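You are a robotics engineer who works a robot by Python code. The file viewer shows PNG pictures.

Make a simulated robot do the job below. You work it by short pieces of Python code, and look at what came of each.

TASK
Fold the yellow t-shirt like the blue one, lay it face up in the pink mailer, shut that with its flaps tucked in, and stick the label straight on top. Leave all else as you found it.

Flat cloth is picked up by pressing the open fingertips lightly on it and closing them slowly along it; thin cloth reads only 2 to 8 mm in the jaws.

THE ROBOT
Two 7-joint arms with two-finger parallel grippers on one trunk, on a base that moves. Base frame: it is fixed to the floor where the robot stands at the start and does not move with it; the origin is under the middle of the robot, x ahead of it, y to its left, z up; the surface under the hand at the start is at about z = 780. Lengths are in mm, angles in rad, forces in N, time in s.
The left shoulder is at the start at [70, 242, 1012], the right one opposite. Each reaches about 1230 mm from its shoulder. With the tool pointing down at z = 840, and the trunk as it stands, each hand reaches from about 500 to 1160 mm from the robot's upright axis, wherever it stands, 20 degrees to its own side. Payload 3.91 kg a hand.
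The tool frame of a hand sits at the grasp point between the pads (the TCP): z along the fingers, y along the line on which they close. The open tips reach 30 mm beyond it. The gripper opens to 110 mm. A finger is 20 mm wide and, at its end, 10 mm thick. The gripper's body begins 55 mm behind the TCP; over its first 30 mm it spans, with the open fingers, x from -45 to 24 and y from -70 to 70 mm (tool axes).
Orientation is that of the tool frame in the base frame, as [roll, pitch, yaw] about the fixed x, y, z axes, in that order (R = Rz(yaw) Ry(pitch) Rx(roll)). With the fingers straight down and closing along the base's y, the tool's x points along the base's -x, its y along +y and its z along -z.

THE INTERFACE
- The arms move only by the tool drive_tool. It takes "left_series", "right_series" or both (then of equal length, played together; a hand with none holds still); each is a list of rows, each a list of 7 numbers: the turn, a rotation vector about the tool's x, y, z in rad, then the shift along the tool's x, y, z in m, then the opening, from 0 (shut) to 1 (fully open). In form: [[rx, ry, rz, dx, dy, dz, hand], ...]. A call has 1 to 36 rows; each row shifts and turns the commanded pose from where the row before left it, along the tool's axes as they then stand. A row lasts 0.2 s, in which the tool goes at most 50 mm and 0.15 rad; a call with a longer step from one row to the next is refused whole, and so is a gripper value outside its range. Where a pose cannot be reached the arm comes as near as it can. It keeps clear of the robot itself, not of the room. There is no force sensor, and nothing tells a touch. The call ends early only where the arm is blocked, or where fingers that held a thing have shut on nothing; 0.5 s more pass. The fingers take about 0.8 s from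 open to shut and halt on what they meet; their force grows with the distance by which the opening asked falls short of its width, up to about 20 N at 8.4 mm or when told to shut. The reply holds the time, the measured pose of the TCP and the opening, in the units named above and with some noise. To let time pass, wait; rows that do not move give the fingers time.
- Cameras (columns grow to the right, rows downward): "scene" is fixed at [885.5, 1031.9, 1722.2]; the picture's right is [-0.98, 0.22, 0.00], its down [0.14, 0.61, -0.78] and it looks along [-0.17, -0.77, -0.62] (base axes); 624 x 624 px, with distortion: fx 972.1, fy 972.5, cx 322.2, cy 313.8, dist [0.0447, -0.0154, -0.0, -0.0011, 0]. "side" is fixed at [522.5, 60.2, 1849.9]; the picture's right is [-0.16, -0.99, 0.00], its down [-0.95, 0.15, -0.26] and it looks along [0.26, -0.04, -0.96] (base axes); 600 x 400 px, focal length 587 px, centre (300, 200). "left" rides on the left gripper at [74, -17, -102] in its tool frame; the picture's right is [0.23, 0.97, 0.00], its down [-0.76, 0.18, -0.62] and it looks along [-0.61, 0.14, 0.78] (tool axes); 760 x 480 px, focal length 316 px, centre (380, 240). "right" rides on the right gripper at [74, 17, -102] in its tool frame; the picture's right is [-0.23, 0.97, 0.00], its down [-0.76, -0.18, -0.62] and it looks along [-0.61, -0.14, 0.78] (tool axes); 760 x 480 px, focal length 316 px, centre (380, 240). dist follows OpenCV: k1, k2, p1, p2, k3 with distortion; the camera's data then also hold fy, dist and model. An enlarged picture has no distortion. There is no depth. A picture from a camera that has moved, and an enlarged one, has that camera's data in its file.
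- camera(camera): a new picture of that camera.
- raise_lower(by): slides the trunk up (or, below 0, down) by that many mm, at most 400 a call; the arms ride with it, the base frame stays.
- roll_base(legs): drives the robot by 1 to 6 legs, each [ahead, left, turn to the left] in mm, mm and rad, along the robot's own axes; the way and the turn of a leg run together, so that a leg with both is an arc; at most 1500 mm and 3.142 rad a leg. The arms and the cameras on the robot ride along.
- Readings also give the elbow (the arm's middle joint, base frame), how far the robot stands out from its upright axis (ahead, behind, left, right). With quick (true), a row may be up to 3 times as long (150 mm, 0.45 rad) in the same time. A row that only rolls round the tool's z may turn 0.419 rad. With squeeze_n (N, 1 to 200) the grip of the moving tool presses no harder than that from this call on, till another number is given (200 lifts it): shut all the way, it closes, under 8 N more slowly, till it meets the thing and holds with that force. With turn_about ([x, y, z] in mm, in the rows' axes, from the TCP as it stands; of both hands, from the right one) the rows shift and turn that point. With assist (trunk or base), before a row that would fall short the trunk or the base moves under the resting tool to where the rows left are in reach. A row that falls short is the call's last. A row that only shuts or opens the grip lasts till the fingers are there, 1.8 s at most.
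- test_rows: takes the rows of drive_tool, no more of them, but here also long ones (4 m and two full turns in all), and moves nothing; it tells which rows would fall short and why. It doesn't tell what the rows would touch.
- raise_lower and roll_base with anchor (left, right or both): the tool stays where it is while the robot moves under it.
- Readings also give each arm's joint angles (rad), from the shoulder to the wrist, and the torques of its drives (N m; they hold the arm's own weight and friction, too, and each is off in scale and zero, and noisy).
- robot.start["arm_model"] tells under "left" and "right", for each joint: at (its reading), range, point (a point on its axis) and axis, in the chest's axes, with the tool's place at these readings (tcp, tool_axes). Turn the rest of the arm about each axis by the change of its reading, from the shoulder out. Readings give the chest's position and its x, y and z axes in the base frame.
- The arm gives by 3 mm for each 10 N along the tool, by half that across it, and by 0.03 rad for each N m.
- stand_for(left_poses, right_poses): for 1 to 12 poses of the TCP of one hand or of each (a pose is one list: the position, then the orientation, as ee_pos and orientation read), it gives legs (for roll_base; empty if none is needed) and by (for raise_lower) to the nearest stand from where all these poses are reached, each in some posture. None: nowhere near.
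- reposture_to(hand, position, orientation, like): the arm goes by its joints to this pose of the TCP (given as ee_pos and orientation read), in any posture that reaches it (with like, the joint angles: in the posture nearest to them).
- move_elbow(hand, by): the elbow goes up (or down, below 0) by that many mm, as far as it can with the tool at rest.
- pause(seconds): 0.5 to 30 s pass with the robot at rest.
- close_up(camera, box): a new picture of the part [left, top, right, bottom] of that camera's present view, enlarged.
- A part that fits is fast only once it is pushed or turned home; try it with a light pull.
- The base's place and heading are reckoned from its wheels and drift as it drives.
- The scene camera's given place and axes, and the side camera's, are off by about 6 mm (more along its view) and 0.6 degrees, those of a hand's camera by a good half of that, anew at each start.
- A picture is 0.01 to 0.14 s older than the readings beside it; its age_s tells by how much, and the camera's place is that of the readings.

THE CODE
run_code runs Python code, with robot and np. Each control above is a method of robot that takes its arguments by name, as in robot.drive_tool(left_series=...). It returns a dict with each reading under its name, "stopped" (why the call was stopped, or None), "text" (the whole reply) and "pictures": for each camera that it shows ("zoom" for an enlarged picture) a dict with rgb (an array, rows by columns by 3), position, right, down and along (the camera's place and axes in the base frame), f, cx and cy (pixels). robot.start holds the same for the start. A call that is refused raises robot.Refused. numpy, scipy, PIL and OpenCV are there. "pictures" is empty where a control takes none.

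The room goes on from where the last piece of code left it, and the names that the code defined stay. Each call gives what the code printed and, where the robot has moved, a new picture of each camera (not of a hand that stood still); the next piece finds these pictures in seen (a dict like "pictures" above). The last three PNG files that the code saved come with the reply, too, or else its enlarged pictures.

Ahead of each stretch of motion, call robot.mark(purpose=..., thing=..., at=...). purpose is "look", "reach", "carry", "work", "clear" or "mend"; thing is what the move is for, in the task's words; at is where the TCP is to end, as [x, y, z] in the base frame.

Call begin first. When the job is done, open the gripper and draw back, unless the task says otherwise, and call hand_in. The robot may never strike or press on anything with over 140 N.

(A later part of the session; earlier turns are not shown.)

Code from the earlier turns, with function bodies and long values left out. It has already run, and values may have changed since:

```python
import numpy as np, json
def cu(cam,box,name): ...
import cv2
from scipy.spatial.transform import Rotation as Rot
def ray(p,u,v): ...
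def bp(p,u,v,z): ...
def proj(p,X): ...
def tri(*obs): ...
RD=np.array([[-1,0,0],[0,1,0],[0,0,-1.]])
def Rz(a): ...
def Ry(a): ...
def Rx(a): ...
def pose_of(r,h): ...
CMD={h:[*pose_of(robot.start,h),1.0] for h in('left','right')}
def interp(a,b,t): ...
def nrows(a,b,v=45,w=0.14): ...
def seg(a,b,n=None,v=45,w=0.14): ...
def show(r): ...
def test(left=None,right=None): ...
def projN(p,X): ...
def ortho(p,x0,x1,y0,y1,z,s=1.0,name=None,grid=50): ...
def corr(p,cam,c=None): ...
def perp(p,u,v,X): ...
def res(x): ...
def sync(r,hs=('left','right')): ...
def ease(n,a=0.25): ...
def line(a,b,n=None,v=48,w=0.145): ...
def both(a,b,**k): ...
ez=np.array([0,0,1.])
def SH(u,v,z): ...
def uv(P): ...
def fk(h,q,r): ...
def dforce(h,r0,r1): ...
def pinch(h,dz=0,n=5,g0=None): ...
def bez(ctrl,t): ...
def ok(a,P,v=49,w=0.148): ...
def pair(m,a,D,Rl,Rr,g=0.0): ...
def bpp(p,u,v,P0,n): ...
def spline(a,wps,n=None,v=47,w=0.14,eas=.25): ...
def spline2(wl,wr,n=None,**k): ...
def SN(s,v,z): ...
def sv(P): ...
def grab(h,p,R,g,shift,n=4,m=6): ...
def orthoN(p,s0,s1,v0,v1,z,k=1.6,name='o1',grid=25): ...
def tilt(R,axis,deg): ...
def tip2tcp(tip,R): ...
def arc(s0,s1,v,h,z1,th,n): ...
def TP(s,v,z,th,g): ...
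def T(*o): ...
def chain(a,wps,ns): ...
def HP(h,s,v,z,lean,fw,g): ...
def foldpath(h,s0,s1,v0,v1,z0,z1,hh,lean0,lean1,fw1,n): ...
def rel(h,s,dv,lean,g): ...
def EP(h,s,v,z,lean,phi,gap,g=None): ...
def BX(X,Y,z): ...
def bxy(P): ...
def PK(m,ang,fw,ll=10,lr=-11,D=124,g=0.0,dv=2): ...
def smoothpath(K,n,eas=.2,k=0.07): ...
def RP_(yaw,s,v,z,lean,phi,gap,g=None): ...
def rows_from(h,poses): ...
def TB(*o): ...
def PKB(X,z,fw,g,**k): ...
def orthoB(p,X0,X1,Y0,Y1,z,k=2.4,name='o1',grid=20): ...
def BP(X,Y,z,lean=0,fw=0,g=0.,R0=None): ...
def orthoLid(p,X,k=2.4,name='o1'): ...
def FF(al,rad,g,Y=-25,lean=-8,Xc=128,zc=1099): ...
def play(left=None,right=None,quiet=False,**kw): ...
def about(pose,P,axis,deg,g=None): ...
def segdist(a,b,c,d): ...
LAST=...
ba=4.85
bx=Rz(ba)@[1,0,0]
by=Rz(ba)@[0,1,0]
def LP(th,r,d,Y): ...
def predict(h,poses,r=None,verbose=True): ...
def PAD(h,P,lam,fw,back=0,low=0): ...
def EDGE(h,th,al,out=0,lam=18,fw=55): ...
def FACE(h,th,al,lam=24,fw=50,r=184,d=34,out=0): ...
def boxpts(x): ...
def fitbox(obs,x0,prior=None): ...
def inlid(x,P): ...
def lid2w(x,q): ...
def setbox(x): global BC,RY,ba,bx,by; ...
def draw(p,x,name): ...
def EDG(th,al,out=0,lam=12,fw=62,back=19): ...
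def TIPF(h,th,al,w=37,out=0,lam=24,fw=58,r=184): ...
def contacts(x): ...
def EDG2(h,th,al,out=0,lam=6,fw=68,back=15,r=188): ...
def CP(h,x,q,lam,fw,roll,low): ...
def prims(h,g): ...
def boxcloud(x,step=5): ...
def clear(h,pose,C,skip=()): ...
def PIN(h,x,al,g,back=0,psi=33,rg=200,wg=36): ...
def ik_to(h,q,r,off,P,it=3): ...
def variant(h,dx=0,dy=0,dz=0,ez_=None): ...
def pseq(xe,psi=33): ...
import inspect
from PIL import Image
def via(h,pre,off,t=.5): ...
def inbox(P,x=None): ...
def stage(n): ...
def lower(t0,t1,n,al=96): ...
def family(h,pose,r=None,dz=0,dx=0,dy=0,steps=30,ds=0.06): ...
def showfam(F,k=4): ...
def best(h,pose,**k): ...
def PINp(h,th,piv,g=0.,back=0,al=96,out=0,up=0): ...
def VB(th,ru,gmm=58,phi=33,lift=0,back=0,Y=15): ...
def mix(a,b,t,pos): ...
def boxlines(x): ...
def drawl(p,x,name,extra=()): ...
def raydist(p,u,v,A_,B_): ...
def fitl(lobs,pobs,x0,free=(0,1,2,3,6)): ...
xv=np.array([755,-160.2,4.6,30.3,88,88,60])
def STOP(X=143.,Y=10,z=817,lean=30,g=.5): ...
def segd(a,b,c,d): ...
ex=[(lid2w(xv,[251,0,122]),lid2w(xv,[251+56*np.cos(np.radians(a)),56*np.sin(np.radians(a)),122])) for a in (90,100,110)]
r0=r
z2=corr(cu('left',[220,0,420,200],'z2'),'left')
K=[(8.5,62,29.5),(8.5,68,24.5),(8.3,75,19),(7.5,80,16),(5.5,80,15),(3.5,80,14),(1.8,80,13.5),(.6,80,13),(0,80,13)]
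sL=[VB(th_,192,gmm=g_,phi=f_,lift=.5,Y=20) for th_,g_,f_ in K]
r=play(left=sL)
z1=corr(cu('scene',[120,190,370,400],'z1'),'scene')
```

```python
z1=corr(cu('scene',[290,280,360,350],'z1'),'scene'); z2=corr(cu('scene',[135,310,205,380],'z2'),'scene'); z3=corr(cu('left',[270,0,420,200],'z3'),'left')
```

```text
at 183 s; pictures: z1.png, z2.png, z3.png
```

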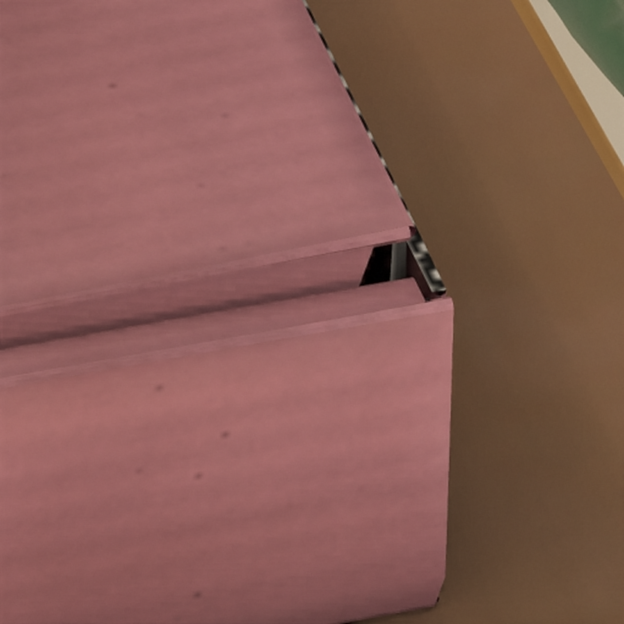

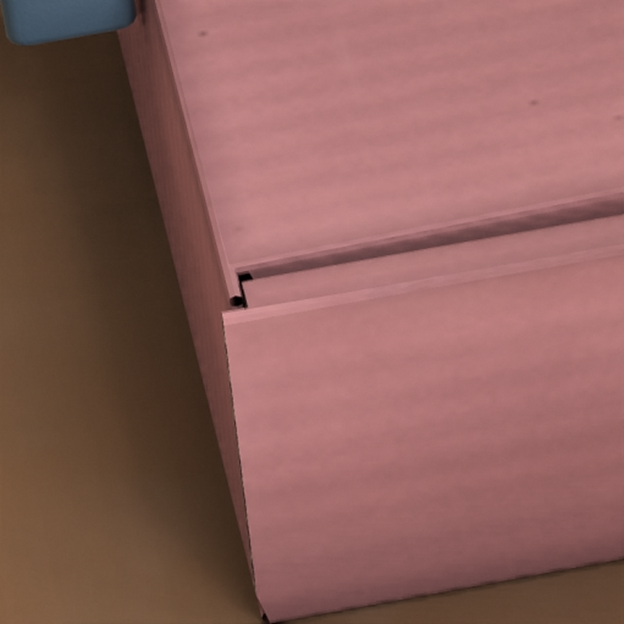

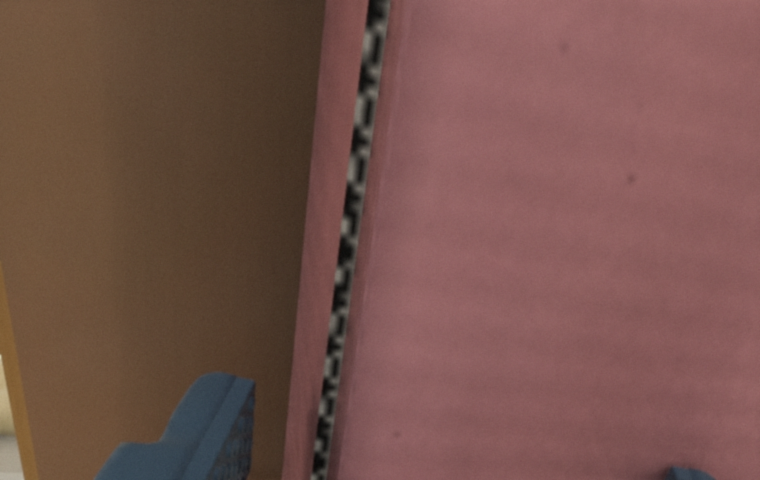

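```python
r0=r
sL=[VB(th_,192,gmm=80,phi=13+th_,lift=.5,Y=20) for th_ in (-.7,-1.3,-1.7)]
r=play(left=sL); print(dforce('left',r0,r))
z1=corr(cu('scene',[290,280,360,350],'z1'),'scene')
```

```text
left [ 643.9 -147.9  866. ] err [-0.6  1.1  1.5] rot err 0.007 gap 80.2 q [1.777, -0.248, -1.684, 1.391, 1.559, -1.468, 0.143]
right [ 894.7 -149.5  843.2] err [ 0.2 -0.8 -1.4] rot err 0.006 gap 55.4 q [1.768, 0.929, -1.85, 1.344, -1.045, 1.365, 0.255]
t 184.1 stopped None
[0.6 0.2 0.7]
at 184 s; pictures: scene, left, side, z1.png
```

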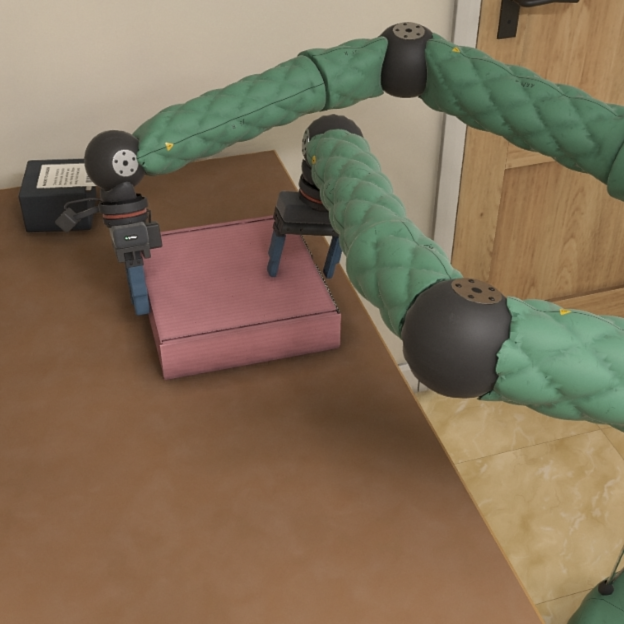

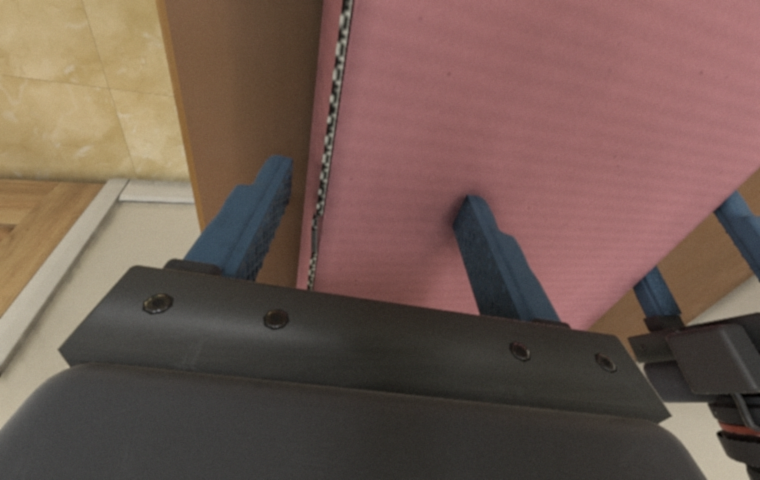

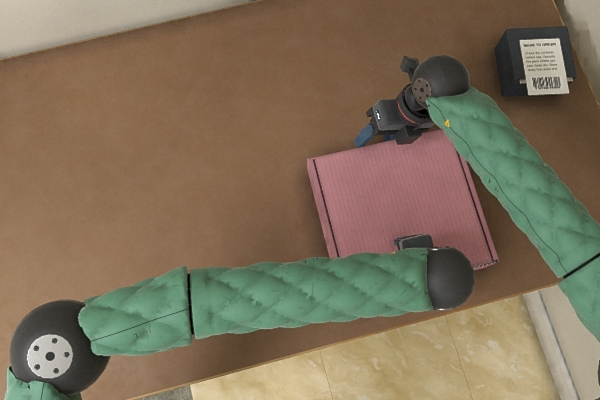

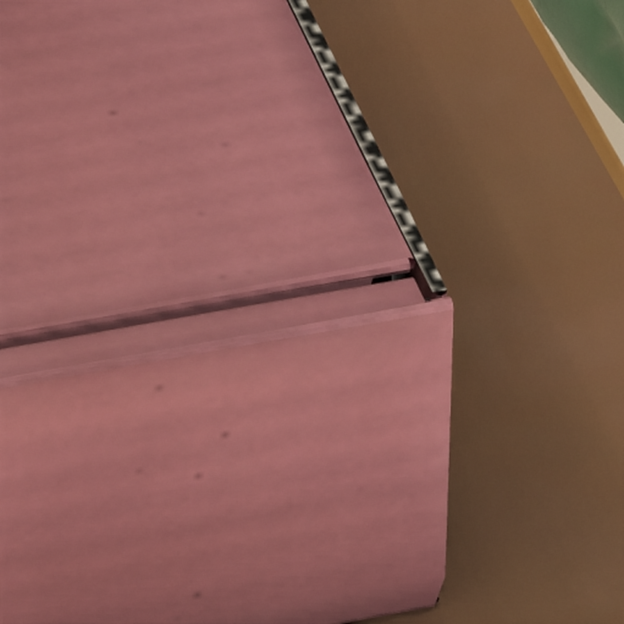

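```python
l1=corr(cu('side',[480,15,590,105],'l1'),'side'); l2=corr(cu('scene',[10,140,120,250],'l2'),'scene')
print(r['text'])
```

```text
t: 184.1
left_ee_pos: [643.9, -147.9, 866.0]
left_orientation: [2.913, 0.005, 1.646]
left_finger_gap: 80.2
left_joint angles: [1.777, -0.248, -1.684, 1.391, 1.559, -1.468, 0.143]
left_joint torques: [32.99, 4.24, 13.99, -3.45, -0.29, 0.14, 0.6]
left_elbow: [574.0, 354.0, 1113.0]
right_ee_pos: [894.7, -149.5, 843.2]
right_orientation: [-2.738, 0.005, 0.082]
right_finger_gap: 55.4
right_joint angles: [1.768, 0.929, -1.85, 1.344, -1.045, 1.365, 0.255]
right_joint torques: [43.02, -2.3, 20.65, -3.68, 0.26, -0.19, -0.21]
right_elbow: [418.0, -375.0, 1070.0]
left joints allow a turn about the tool's z of: [2.967, -2.793]
trunk travel left (down, up): [-457.0, 483.0]
robot x, y, heading: [0.9, 276.0, 0.002]
stands out: [1000.0, 270.0, 320.0, 750.0]
chest position: [9.0, 272.3, 1010.6]
chest axes: [[0.9999, 0.0026, -0.01], [-0.0026, 1.0, 0.0058], [0.01, -0.0058, 0.9999]]
at 184 s; pictures: l1.png, l2.png
```

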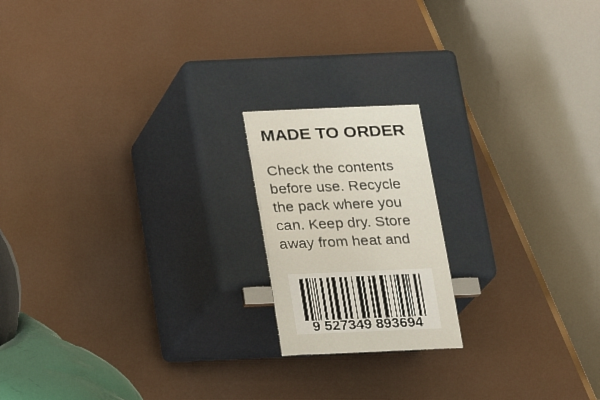

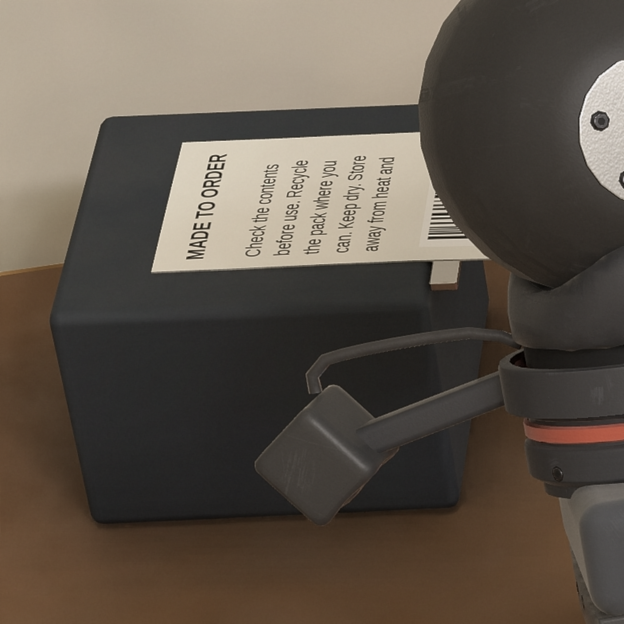

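```python
for n,o in [('farL',[(l1,243,112),(l2,151,272)]),('farR',[(l1,418,104),(l2,183,142)]),('barL near',[(l1,245,304),(l2,458,283)]),('barL far',[(l1,244,287),(l2,430,285)]),('topfarL',[(l1,186,62),(l2,52,320)])]:
    P,e=tri(*o); print(n,np.round(P,1),e)
for n,u,v in [('nearL',281,356),('nearR',463,348),('farL',243,112),('farR',418,104),('barR near',481,293),('barL near',245,304)]: print(n,np.round(bp(l1,u,v,856),1))
def HP(tip,head,pitch,g,cam='left'):
    z=Rz(head)@np.array([np.cos(np.radians(pitch)),0,-np.sin(np.radians(pitch))]); xx=Rz(head)@np.array([0,1. if cam=='left' else -1.,0])
    R=np.stack([xx,np.cross(z,xx),z],1); return (tip2tcp(np.array(tip,float),R),R,g)
for cam in('left','right'):
  for pitch in (10,20):
    G_=HP([939,-474,856],-7,pitch,.25,cam); pre=HP([890,-468,865],-7,pitch,.25,cam)
    up=STOP(X=160,Y=-20,z=900,lean=23); mid=mix(up,pre,.5,[900,-380,960])
    s=spline(CMD['right'],[up,mid,pre])+[G_]
    print(cam,pitch,len(s)); predict('right',s)
    predict('right',s+[HP([880,-460,900],-7,pitch,0,cam),HP(BX(-40,0,890),ba,pitch+5,0,cam),HP(BX(-40,0,860),ba,pitch+5,0,cam)])
```

```text
farL [1040.  -448.3  856.5] [0.0, 0.0]
farR [1031.  -522.8  857.4] [0.1, 0.1]
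barL near [ 952.  -425.8  855.7] [0.4, 0.4]
barL far [ 960.1 -427.9  854.7] [0.3, 0.3]
topfarL [1068.8 -431.7  853.8] [0.2, 0.2]
nearL [ 926.6 -434.4  856. ]
nearR [ 917.8 -510.2  856. ]
farL [1040.2 -448.6  856. ]
farR [1031.8 -523.6  856. ]
barR near [ 941.1 -524.8  856. ]
barL near [ 952.2 -425.8  856. ]
left 10 21
right min margins [0.98, 1.13, 0.59, 0.86, -0.36, 0.52, 2.62] min|q6| 0.28 elbow z min 997 y min -501 end q [1.63, 1.35, -1.83, 1.51, -3.22, 0.28, 0.15] elbow [ 236.  -488.9  997. ] wrist [ 724.  -447.7  894.1]
right min margins [0.98, 1.02, 0.59, 0.18, -0.36, 0.52, 2.62] min|q6| 0.28 elbow z min 994 y min -510 end q [1.77, 1.54, -1.97, 2.33, -3.05, 0.72, -0.08] elbow [ 134.2 -509.4  994.3] wrist [ 503.4 -180.5  916.8]
left 20 20
right min margins [1.0, 1.14, 0.6, 0.89, 0.37, 0.52, 2.4] min|q6| 0.31 elbow z min 1012 y min -500 end q [1.79, 1.33, -1.97, 1.49, -2.49, 0.31, -0.52] elbow [ 242.7 -486.6 1019.4] wrist [ 733.9 -448.8  931.1]
right min margins [1.0, 1.04, 0.59, 0.2, 0.19, 0.52, 2.36] min|q6| 0.31 elbow z min 1002 y min -509 end q [1.86, 1.52, -1.98, 2.31, -2.68, 0.77, -0.34] elbow [ 142.5 -508.5 1001.5] wrist [ 516.4 -179.4  952.9]
right 10 20
right min margins [1.13, 1.12, 0.62, 0.88, -0.2, 0.54, -0.06] min|q6| 0.19 elbow z min 966 y min -501 end q [1.34, 1.35, -1.48, 1.51, -3.05, 0.28, 3.04] elbow [ 230.5 -489.3  965.8] wrist [ 724.  -447.6  894.2]
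right min margins [1.13, 1.02, 0.62, 0.18, -0.2, 0.54, -0.06] min|q6| 0.19 elbow z min 966 y min -510 end q [1.37, 1.54, -1.56, 2.33, -3.04, 0.72, 3.04] elbow [ 132.9 -509.4  987.5] wrist [ 503.4 -180.4  916.9]
right 20 19
right min margins [1.11, 1.14, 0.63, 0.89, 0.38, 0.54, 0.44] min|q6| 0.33 elbow z min 1005 y min -500 end q [1.7, 1.33, -1.86, 1.49, -2.45, 0.33, 2.56] elbow [ 241.  -487.4 1008.7] wrist [ 733.9 -448.8  931.2]
right min margins [1.11, 1.04, 0.63, 0.2, 0.19, 0.54, 0.21] min|q6| 0.33 elbow z min 998 y min -509 end q [1.75, 1.52, -1.86, 2.31, -2.67, 0.77, 2.79] elbow [ 142.3 -508.5  998.5] wrist [ 516.5 -179.4  952.9]
at 184 s; pictures: none, as the robot has not moved
```

```python
LC=dict(farL=np.array([1040.1,-448.4,856.3]),farR=np.array([1031.4,-523.3,856.5]),nearL=np.array([926.6,-434.4,856.]),nearR=np.array([917.8,-510.2,856.]))
lfar=(LC['farL']+LC['farR'])/2; lnear=(LC['nearL']+LC['nearR'])/2; lu=(lfar-lnear)/np.linalg.norm(lfar-lnear); lh=np.degrees(np.arctan2(lu[1],lu[0])); print(lnear,lh,np.linalg.norm(lfar-lnear))
print('bar from near end',(np.array([952.2,-425.8,856])-lnear)@lu,(np.array([941.1,-524.8,856])-lnear)@lu)
up=STOP(X=160,Y=-20,z=900,lean=23)
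rs=dict(LAST)
for off,pitch,pp in [(0,15,15),(0,12,20),(10,10,15),(10,10,12),(15,8,12),(15,5,10),(20,5,10)]:
    G_=HP(lnear+17*lu,lh+off,pitch,.25); pre=HP(lnear-35*lu+ez*8,lh+off,pitch,.25)
    mid=mix(up,pre,.5,[900,-380,960]); s=spline(CMD['right'],[up,mid,pre])+[G_]
    o=predict('right',s,verbose=False); Pl=HP(BX(-47,0,868),ba+off,pp,0)
    o2=predict('right',s+[HP([880,-460,900],lh+off,pitch,0),Pl],verbose=False)
    rs['right_joint angles']=o2[-1][0]; rs['right_ee_pos']=Pl[0]
    F=family('right',Pl,r=rs,steps=25,ds=.08); good=[f for f in F if f[3].min()>.05]
    print(off,pitch,pp,'grasp',np.round(o[-1][0][4:],2),'place',np.round(o2[-1][0][4:],2),'highest good elbow',max([round(f[1][2]) for f in good]+[0]))
```

```text
[ 922.2 -472.3  856. ] -6.804966242638999 114.35630721564942
bar from near end 24.27872207139661 24.987428062113555
0 15 15 grasp [-2.8  0.3 -0.2] place [-3.   0.7 -0.1] highest good elbow 0
0 12 20 grasp [-3.1  0.3  0. ] place [-2.8  0.7 -0.2] highest good elbow 985
10 10 15 grasp [-2.9  0.  -0.2] place [-2.9  0.5 -0.3] highest good elbow 0
10 10 12 grasp [-2.9  0.  -0.2] place [-3.1  0.5 -0.1] highest good elbow 0
15 8 12 grasp [-2.1 -0.2 -0.9] place [-3.1  0.3 -0.1] highest good elbow 0
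15 5 10 grasp [-2.8 -0.1 -0.4] place [-3.   0.3 -0.3] highest good elbow 915
20 5 10 grasp [-0.4  0.2 -3. ] place [ 0.3 -0.2 -3.5] highest good elbow 0
at 184 s; pictures: none, as the robot has not moved
```

```python
p,R,g=CMD['left']; aL=(p+ez*22,R,g)
aR=STOP(X=152,Y=2,z=845,lean=23)
robot.mark(purpose='clear',thing='lid of the pink mailer',at=[float(v) for v in aL[0]])
r=play(left=[(p+ez*5,R,g),(p+ez*13,R,g),aL],right=[STOP(X=144,Y=11,z=820,lean=23),STOP(X=148,Y=7,z=830,lean=23),aR])
z1=corr(cu('scene',[290,280,360,350],'z1'),'scene')
```

```text
left [ 643.9 -148.   886.6] err [-0.6  1.   0.1] rot err 0.007 gap 80.2 q [1.791, -0.246, -1.66, 1.386, 1.573, -1.491, 0.134]
right [ 907.8 -158.   871.4] err [ 0.5 -0.3 -1.2] rot err 0.006 gap 55.4 q [1.798, 0.909, -1.854, 1.292, -1.023, 1.405, 0.234]
t 185.1 stopped None
at 185 s; pictures: scene, right, left, side, z1.png
```

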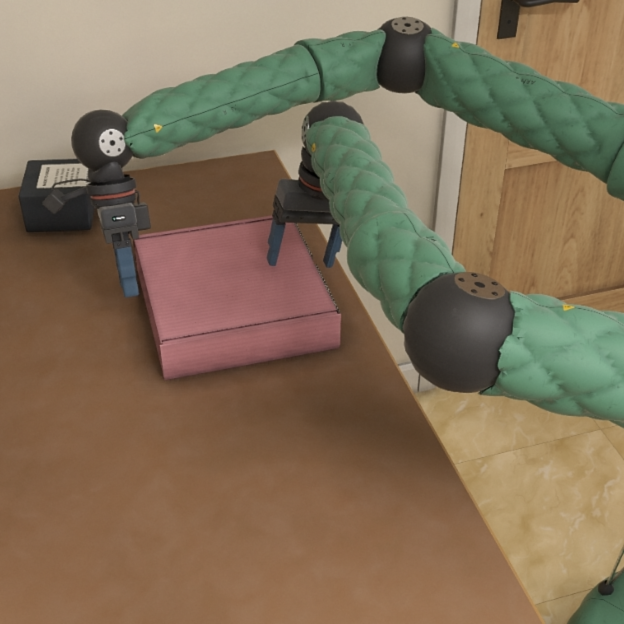

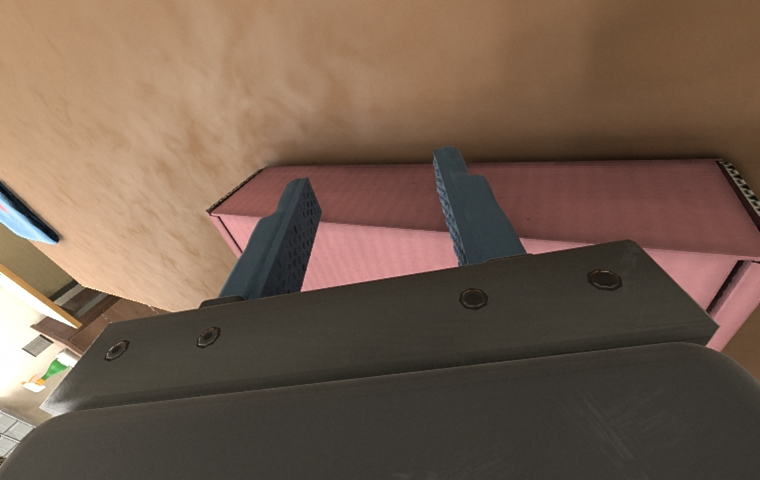

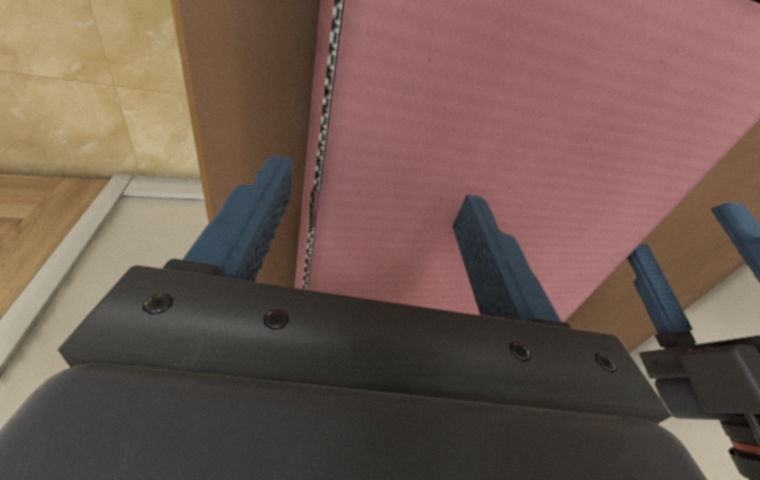

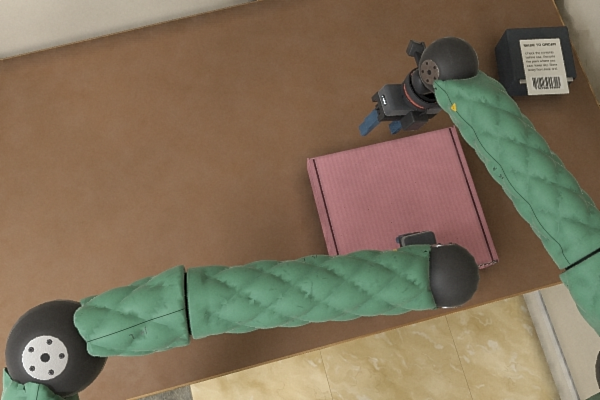

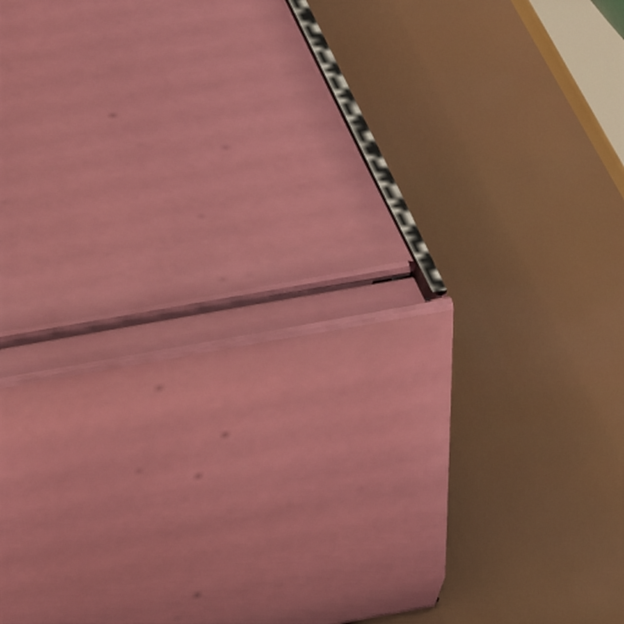

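```python
def ik(h,pose,q,r=None,it=60):
    r=r or LAST; q0=np.array(r[h+'_joint angles']); off=np.array(r[h+'_ee_pos'])-fk(h,q0,r)[0]; q=np.array(q,float)
    for i in range(it):
        tcp,Rt,pts,J=fk(h,q,r); e=np.r_[(pose[0]-off-tcp)/1000,Rot.from_matrix(pose[1]@Rt.T).as_rotvec()]
        q=q+.5*J.T@np.linalg.solve(J@J.T+1e-4*np.eye(6),e)
    return q,pts[3]+off,np.linalg.norm(e)
PIT=4
pre=HP(lnear-26*lu+ez*2,lh,PIT,.2,'right'); G_=HP(lnear+17*lu,lh,PIT,.2,'right')
qT,eT,er_=ik('right',pre,[1.6,1.38,-1.8,1.6,-.3,-.35,.3]); print(np.round(qT,2),eT,er_)
q0=np.array(LAST['right_joint angles']); off=np.array(LAST['right_ee_pos'])-fk('right',q0,LAST)[0]
def dispcloud():
    u_=np.linspace(24,146,25); v_=np.linspace(-58,60,24); z_=np.linspace(780,855,16); lv=np.cross(ez,lu); P=[]
    for a in u_:
        for b in v_:
            for c in z_:
                if a in(u_[0],u_[-1]) or b in(v_[0],v_[-1]) or c==z_[-1]: P.append(np.r_[(lnear+a*lu+b*lv)[:2],c])
    Lb=[lnear+a*lu+b*lv for a in np.linspace(0,114,24) for b in np.linspace(-38,38,16)]
    return np.array(P),np.array(Lb)
xs=np.array([753,-160.5,4.8,-.6,90,90,90]); C=boxcloud(xs); C={k:C[k] for k in('lid','walls')}; C['disp'],C['label']=dispcloud()
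def jpath(n,bump=55):
    out=[]
    for t_ in ease(n):
        tcp,Rt,_,_=fk('right',q0+(qT-q0)*t_,LAST); out.append((tcp+off,Rt,t_))
    return out
for p,R,t_ in jpath(10): print(round(t_,2),np.round(p),np.round(R[:,2],2),clear('right',(p,R,.3),C))
```

```text
[ 1.5  1.4 -1.7  1.6 -0.5 -0.3  0.5] [ 194.3 -499.9  986.1] 3.0845430061768867e-16
0.04 [ 912. -160.  865.] [ 0.   0.4 -0.9] [(17.6, 'F+', 'walls'), (17.9, 'f+', 'walls')]
0.13 [ 919. -167.  856.] [ 0.2  0.5 -0.8] [(18.5, 'hous', 'lid'), (20.7, 'F+', 'walls')]
0.26 [ 929. -184.  850.] [ 0.3  0.6 -0.7] [(0.0, 'hous', 'lid'), (3.2, 'hous', 'walls')]
0.38 [ 936. -209.  849.] [ 0.5  0.6 -0.6] [(0.0, 'hous', 'lid'), (0.0, 'hous', 'walls')]
0.5 [ 939. -245.  851.] [ 0.7  0.6 -0.5] [(0.0, 'hous', 'lid'), (0.0, 'hous', 'walls')]
0.62 [ 936. -289.  855.] [ 0.8  0.5 -0.3] [(0.1, 'bulge', 'walls'), (4.5, 'bulge', 'lid')]
0.74 [ 924. -341.  858.] [ 0.9  0.3 -0.2] [(27.1, 'bulge', 'walls'), (31.3, 'any', 'table')]
0.87 [ 903. -399.  860.] [ 1.   0.1 -0.1] [(23.4, 'f+', 'disp'), (27.6, 'f-', 'disp')]
0.96 [ 880. -444.  860.] [ 1.  -0.  -0.1] [(22.1, 'f+', 'label'), (22.7, 'f-', 'label')]
1.0 [ 867. -466.  860.] [ 1.  -0.1 -0.1] [(26.0, 'any', 'table'), (30.8, 'f+', 'label')]
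at 185 s; pictures: none, as the robot has not moved
```

```python
def jpath(n,bump=62):
    out=[]; g0=CMD['right'][2]; d0=CMD['right'][0]-(fk('right',q0,LAST)[0]+off)
    for t_ in ease(n):
        tcp,Rt,_,_=fk('right',q0+(qT-q0)*t_,LAST); b=np.sin(np.pi*t_**.85)
        out.append((tcp+off+d0*(1-t_)+ez*bump*b+np.array([-22.,0,0])*np.sin(np.pi*t_**2),Rt,g0+(.2-g0)*t_))
    out[-1]=pre
    return out
n=12
while not ok(CMD['right'],jpath(n)): n+=1
sR=jpath(n); print(n,[clear('right',p,C)[0] for p in sR])
o=predict('right',sR+[G_]); print([np.round(f[0][4:],2).tolist() for f in o]); print([np.round(f[1]).tolist() for f in o])
def PR(X,z,Y=0,g=.36,fw=0):
    R=tilt(Rz(ba+180)@RD,-by,fw); return (tip2tcp(BX(X,Y,z),R),R,g)
setbox(xs)
park=PR(25,905,Y=135)
sL=spline(CMD['left'],[mix(CMD['left'],park,.2,CMD['left'][0]+ez*35+by*15+bx*20),park],n=n)
print(len(sL),[clear('left',p,C)[0][0] for p in sL]); predict('left',sL+[PR(42,846),PR(-52,846)])
test(left=sL+[sL[-1]],right=sR+[G_])
```

```text
17 [(15.6, 'f+', 'walls'), (18.8, 'f+', 'walls'), (23.8, 'f+', 'walls'), (30.0, 'F+', 'lid'), (34.8, 'F+', 'lid'), (38.2, 'F+', 'lid'), (39.8, 'F+', 'lid'), (37.9, 'hous', 'lid'), (33.1, 'hous', 'walls'), (30.7, 'hous', 'walls'), (34.1, 'F+', 'walls'), (46.0, 'bulge', 'walls'), (44.9, 'f+', 'disp'), (20.1, 'f+', 'label'), (20.5, 'f+', 'label'), (25.2, 'f+', 'label'), (26.0, 'any', 'table')]
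right min margins [0.8, 1.22, 0.03, 0.9, 1.84, 0.63, 2.0] min|q6| 0.08 elbow z min 1008 y min -493 end q [2.08, 1.26, -2.48, 1.5, -0.71, -0.42, 0.96] elbow [ 260.5 -477.6 1064.5] wrist [ 721.3 -448.2  871.4]
[[-1.01, 1.38, 0.24], [-1.0, 1.33, 0.26], [-0.98, 1.26, 0.29], [-0.95, 1.15, 0.32], [-0.93, 1.04, 0.36], [-0.91, 0.92, 0.4], [-0.89, 0.8, 0.44], [-0.89, 0.67, 0.49], [-0.88, 0.54, 0.54], [-0.89, 0.4, 0.61], [-0.92, 0.26, 0.69], [-0.99, 0.11, 0.83], [-1.03, -0.08, 1.0], [-0.83, -0.23, 0.9], [-0.73, -0.33, 0.86], [-0.68, -0.39, 0.84], [-0.65, -0.43, 0.83], [-0.71, -0.42, 0.96]]
[[430.0, -378.0, 1069.0], [423.0, -385.0, 1066.0], [411.0, -395.0, 1061.0], [396.0, -408.0, 1053.0], [378.0, -421.0, 1045.0], [359.0, -433.0, 1038.0], [339.0, -445.0, 1030.0], [318.0, -457.0, 1023.0], [297.0, -467.0, 1016.0], [275.0, -476.0, 1011.0], [255.0, -483.0, 1008.0], [238.0, -489.0, 1011.0], [230.0, -490.0, 1043.0], [224.0, -490.0, 1057.0], [219.0, -491.0, 1056.0], [216.0, -492.0, 1054.0], [214.0, -493.0, 1053.0], [260.0, -478.0, 1065.0]]
17 [9.4, 12.6, 20.8, 29.8, 36.3, 39.8, 41.6, 43.5, 45.5, 47.4, 49.2, 51.0, 53.1, 55.3, 55.9, 56.3, 56.5]
left min margins [1.17, 0.04, 0.91, 0.78, 1.15, 0.38, 1.12] min|q6| 1.5 elbow z min 1054 y min 290 end q [1.68, -0.3, -1.58, 1.11, 1.68, -1.57, -1.65] elbow [ 582.   321.4 1061.5] wrist [ 701.2 -164.8 1066. ]
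every row is in reach
at 185 s; pictures: scene, side
```

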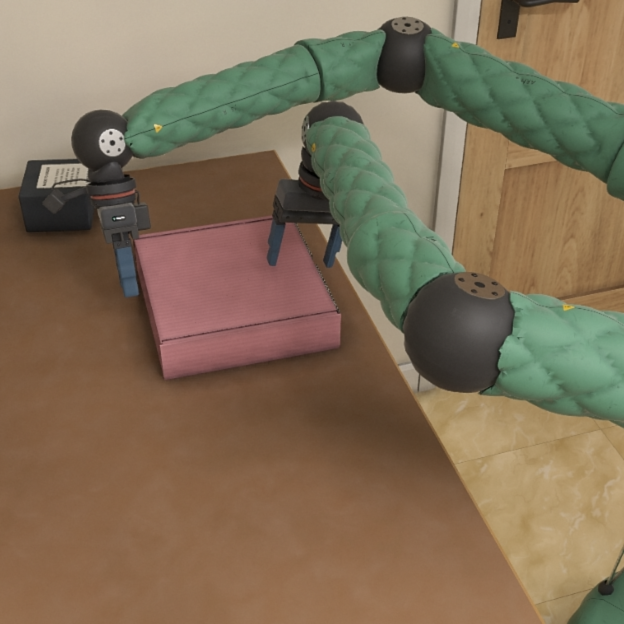

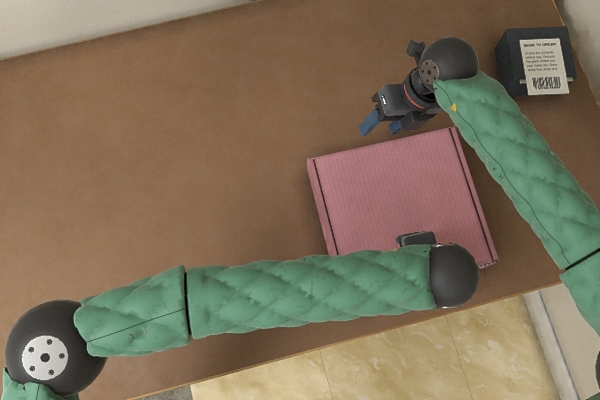

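```python
def jpath(n,bump=58):
    out=[]; g0=CMD['right'][2]; d0=CMD['right'][0]-(fk('right',q0,LAST)[0]+off)
    for t_ in ease(n):
        q=q0+(qT-q0)*t_; tgt=fk('right',q,LAST)[0]+ez*bump*np.sin(np.pi*t_**.85)+np.array([-24.,0,0])*np.sin(np.pi*t_**2)
        for it in range(6):
            tcp,Rt,_,J=fk('right',q,LAST); q[:4]+=np.linalg.pinv(J[:3,:4])@((tgt-tcp)/1000)
        tcp,Rt,_,_=fk('right',q,LAST)
        out.append((tcp+off+d0*(1-t_),Rt,g0+(.2-g0)*t_))
    out[-1]=pre
    return out
n=12
while not ok(CMD['right'],jpath(n)): n+=1
sR=jpath(n); print(n,[clear('right',p,C)[0][0] for p in sR])
o=predict('right',sR+[G_]); print([np.round(f[0][4:],2).tolist() for f in o]); print([round(f[1][2]) for f in o])
sL=spline(CMD['left'],[mix(CMD['left'],park,.2,CMD['left'][0]+ez*35+by*15+bx*20),park],n=n)
t_=test(left=sL,right=sR)
if 'every row' in t_['text'] and min(clear('right',p,C)[0][0] for p in sR)>12 and o[-1][0][5]<0:
    robot.mark(purpose='reach',thing='label',at=[float(v) for v in G_[0]])
    r=play(left=sL,right=sR); print(r['right_elbow'])
```

```text
17 [15.9, 19.4, 24.5, 29.8, 34.1, 36.7, 34.2, 28.5, 24.0, 24.7, 31.5, 42.2, 45.7, 20.8, 21.0, 25.4, 26.0]
right min margins [1.17, 1.15, 0.62, 0.9, 1.85, 0.63, 2.37] min|q6| 0.04 elbow z min 993 y min -499 end q [1.66, 1.34, -1.93, 1.5, -0.56, -0.34, 0.63] elbow [ 239.3 -488.3 1000.3] wrist [ 721.3 -448.2  871.5]
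[[-1.02, 1.37, 0.24], [-1.0, 1.31, 0.25], [-0.98, 1.23, 0.27], [-0.95, 1.11, 0.29], [-0.92, 0.99, 0.32], [-0.89, 0.86, 0.34], [-0.85, 0.74, 0.36], [-0.82, 0.61, 0.39], [-0.79, 0.49, 0.41], [-0.76, 0.36, 0.44], [-0.74, 0.23, 0.48], [-0.73, 0.1, 0.54], [-0.71, -0.04, 0.6], [-0.63, -0.17, 0.59], [-0.57, -0.26, 0.57], [-0.53, -0.33, 0.56], [-0.51, -0.36, 0.56], [-0.56, -0.34, 0.63]]
[1069, 1064, 1058, 1048, 1039, 1029, 1020, 1012, 1005, 999, 994, 993, 998, 1002, 1001, 1000, 999, 1000]
every row is in reach
left [767.1 -23.6 935.5] err [0.5 0.3 0.5] rot err 0.006 gap 39.4 q [1.733, -0.051, -1.548, 1.271, 1.716, -1.62, -1.738]
right [ 866.2 -466.   859. ] err [-0.5 -0.3 -1. ] rot err 0.010 gap 23.5 q [1.48, 1.424, -1.703, 1.611, -0.452, -0.347, 0.473]
t 189.5 stopped None
[185.0, -494.0, 996.0]
at 190 s; pictures: scene, right, left, side
```

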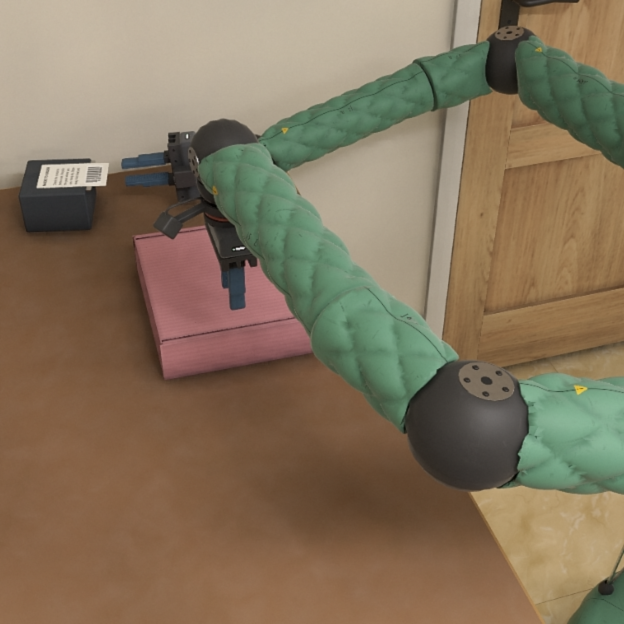

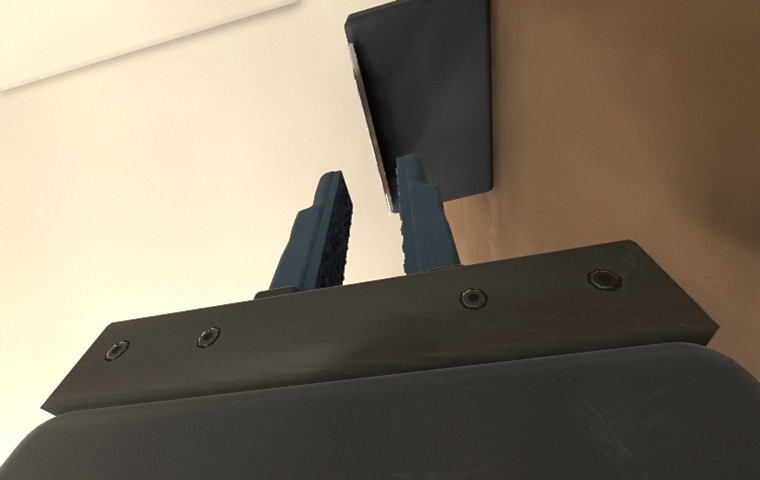

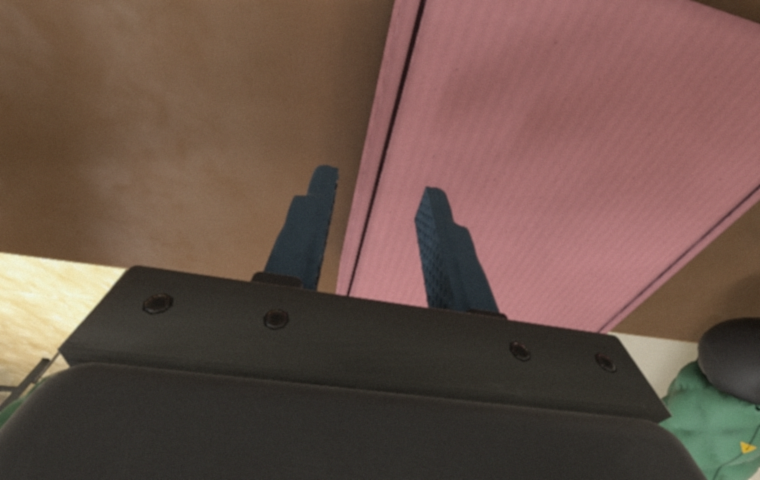

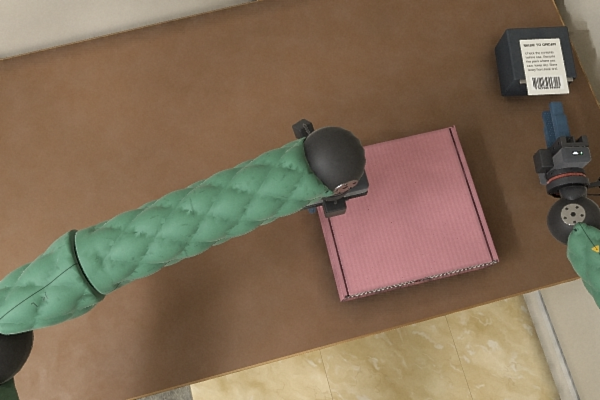

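```python
z1=corr(cu('right',[260,0,500,230],'z1'),'right'); z2=corr(cu('scene',[60,120,170,230],'z2'),'scene')
def drawp(p,pts,name):
    im=np.ascontiguousarray(p['rgb']).copy()
    for P in pts:
        u,v=proj(p,P)
        if abs(u)<3000 and abs(v)<3000: cv2.circle(im,(int(round(u)),int(round(v))),2,(255,0,0),-1)
    Image.fromarray(im).save(name+'.png')
p,R=pose_of(r,'right') if 'r' in inspect.signature(pose_of).parameters and list(inspect.signature(pose_of).parameters)[0]=='r' else pose_of('right',r)[:2]
tips=[p+R@np.array([a,b,30]) for a in(-10,10) for b in(-11.7,11.7)]
drawp(z1,list(LC.values())+[lnear]+tips,'z1'); drawp(z2,list(LC.values())+tips,'z2')
```

```text
at 190 s; pictures: z1.png, z2.png
```

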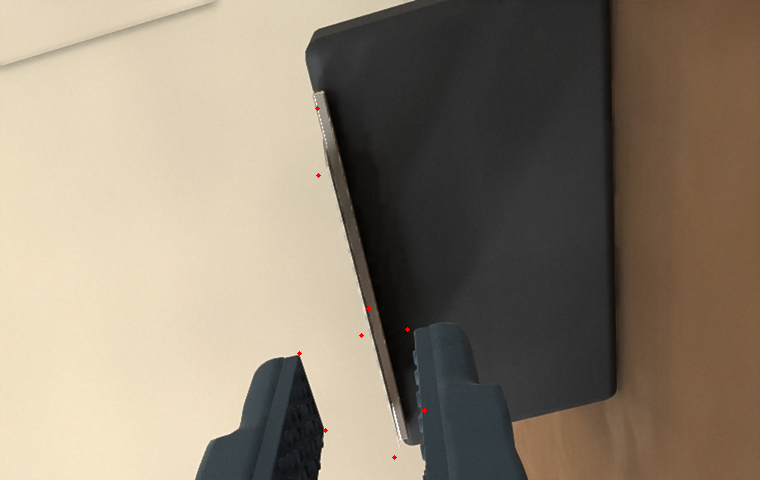

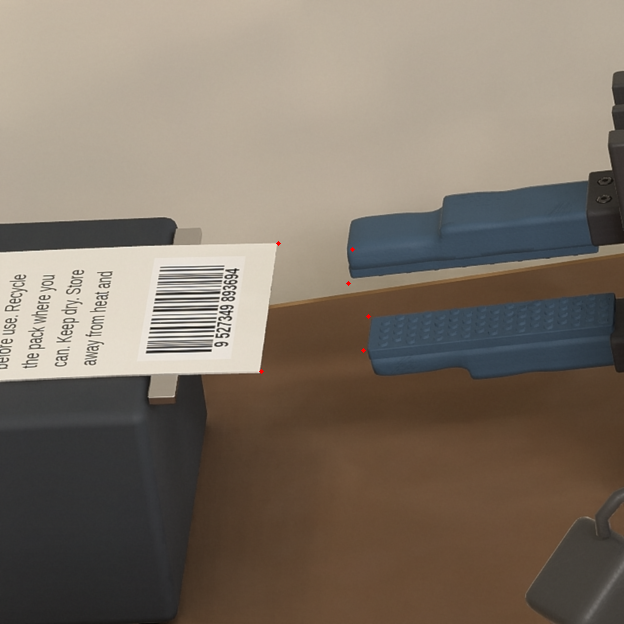

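```python
G_=HP(lnear+17*lu+ez*.6,lh,PIT,.16,'right')
sR=line(CMD['right'],G_,n=4)+[(G_[0],G_[1],0.)]
r=play(right=sR)
z2=corr(cu('scene',[20,120,130,230],'z2'),'scene')
```

```text
left [767.  -23.6 935.7] err [0.4 0.3 0.7] rot err 0.006 gap 39.4 q [1.733, -0.051, -1.548, 1.271, 1.716, -1.62, -1.738]
right [ 908.1 -471.6  858.8] err [-1.3 -0.8  0. ] rot err 0.004 gap 0.2 q [1.45, 1.349, -1.665, 1.501, -0.503, -0.318, 0.522]
t 191.2 stopped None
at 191 s; pictures: scene, right, side, z2.png
```

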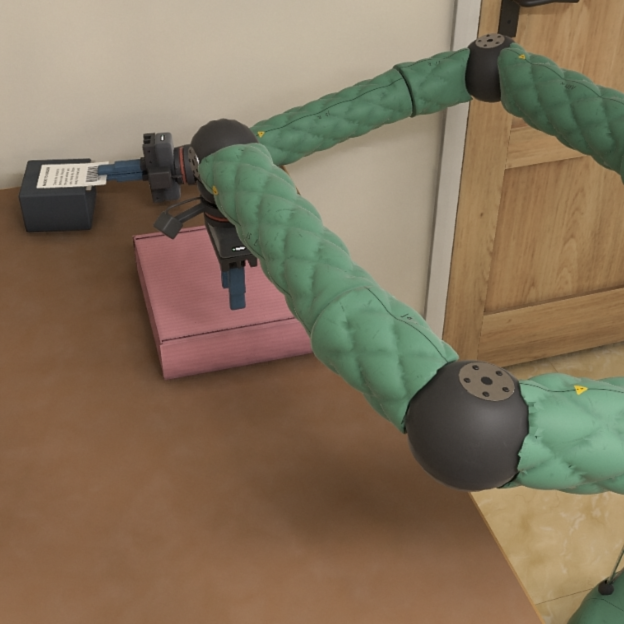

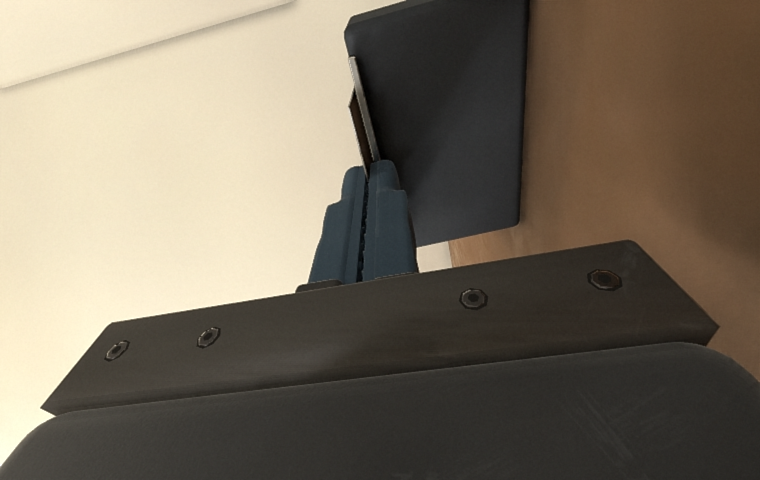

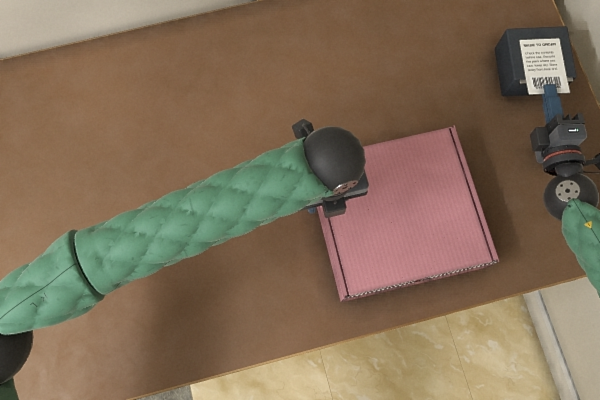

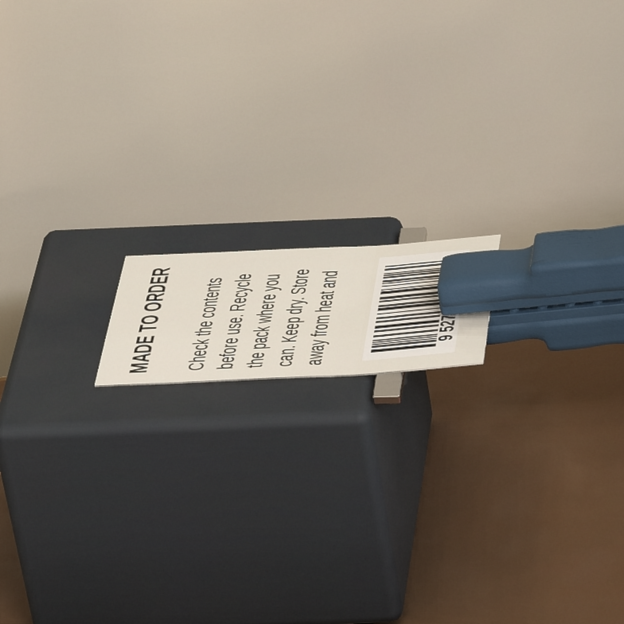

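```python
r0=r
U1=HP(lnear+14*lu+ez*32,lh,PIT,0,'right')
robot.mark(purpose='carry',thing='label',at=[float(v) for v in HP(BX(-45,0,862),ba,12,0,'right')[0]])
r=play(right=line(CMD['right'],U1,n=5)); print(dforce('right',r0,r))
z2=corr(cu('scene',[15,110,135,230],'z2'),'scene')
```

```text
left [766.9 -23.4 935.3] err [0.3 0.5 0.3] rot err 0.006 gap 39.4 q [1.733, -0.049, -1.548, 1.272, 1.716, -1.62, -1.737]
right [ 905.5 -470.4  888.4] err [-0.9  0.  -1.7] rot err 0.004 gap 0.2 q [1.536, 1.363, -1.712, 1.525, -0.358, -0.304, 0.387]
t 192.5 stopped None
[-6.   2.  -2.2]
at 193 s; pictures: scene, right, side, z2.png
```

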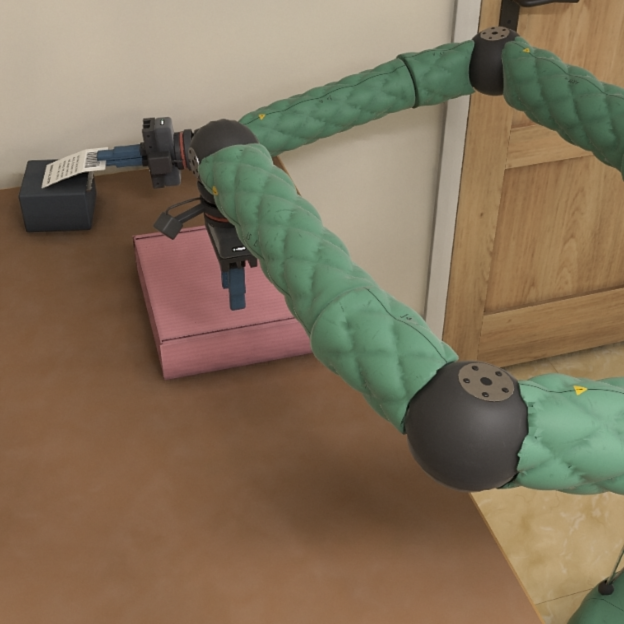

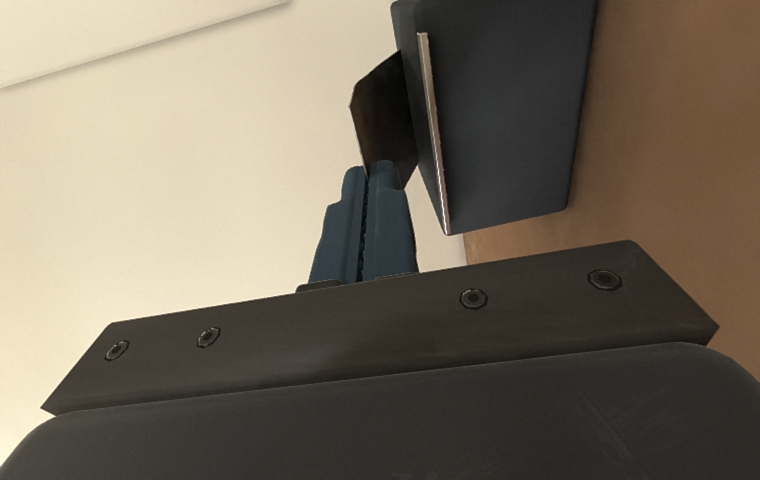

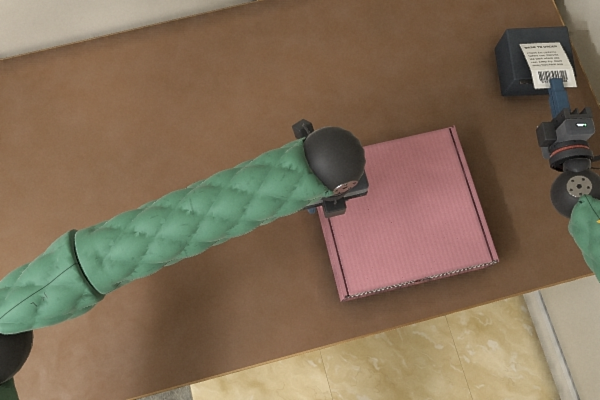

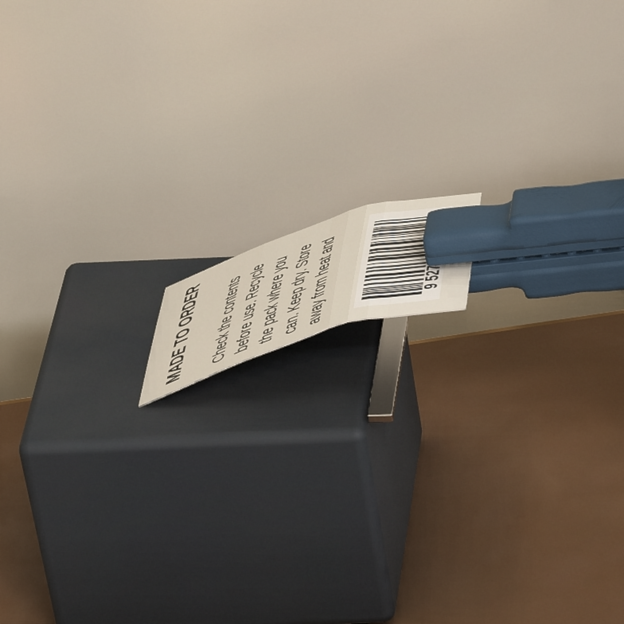

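```python
hov=HP(BX(-45,0,925),ba,8,0,'right')
w1=mix(CMD['right'],hov,.12,CMD['right'][0]+np.array([-25,12,52]))
w2=mix(CMD['right'],hov,.6,CMD['right'][0]*.4+hov[0]*.6+ez*32)
sR=spline(CMD['right'],[w1,w2,hov],v=40)
print(len(sR),[np.round(p[0]).tolist() for p in sR]); predict('right',sR+[HP(BX(-45,0,862),ba,12,0,'right')])
t_=test(right=sR+[HP(BX(-45,0,862),ba,12,0,'right')])
if 'every row' in t_['text']:
    r=play(right=sR)
    z1=corr(cu('side',[330,110,520,310],'z1'),'side')
```

```text
11 [[899.0, -467.0, 904.0], [886.0, -457.0, 926.0], [862.0, -429.0, 941.0], [837.0, -391.0, 943.0], [812.0, -352.0, 944.0], [787.0, -315.0, 945.0], [761.0, -277.0, 943.0], [734.0, -240.0, 939.0], [706.0, -204.0, 934.0], [688.0, -180.0, 931.0], [679.0, -167.0, 929.0]]
right min margins [1.19, 1.0, 0.64, 0.15, 2.6, 1.3, 2.7] min|q6| 0.3 elbow z min 992 y min -512 end q [1.7, 1.55, -1.93, 2.34, -0.02, -0.71, -0.0] elbow [ 126.3 -511.4  992.1] wrist [ 493.8 -182.2  907.8]
every row is in reach
left [766.8 -23.4 935.3] err [0.2 0.5 0.3] rot err 0.006 gap 39.4 q [1.731, -0.052, -1.55, 1.267, 1.716, -1.62, -1.74]
right [ 679.  -167.   928.5] err [ 0.4 -0.2 -0.7] rot err 0.006 gap 0.2 q [1.616, 1.569, -1.733, 2.356, 0.026, -0.712, -0.035]
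t 195.8 stopped None
at 196 s; pictures: scene, right, side, z1.png
```

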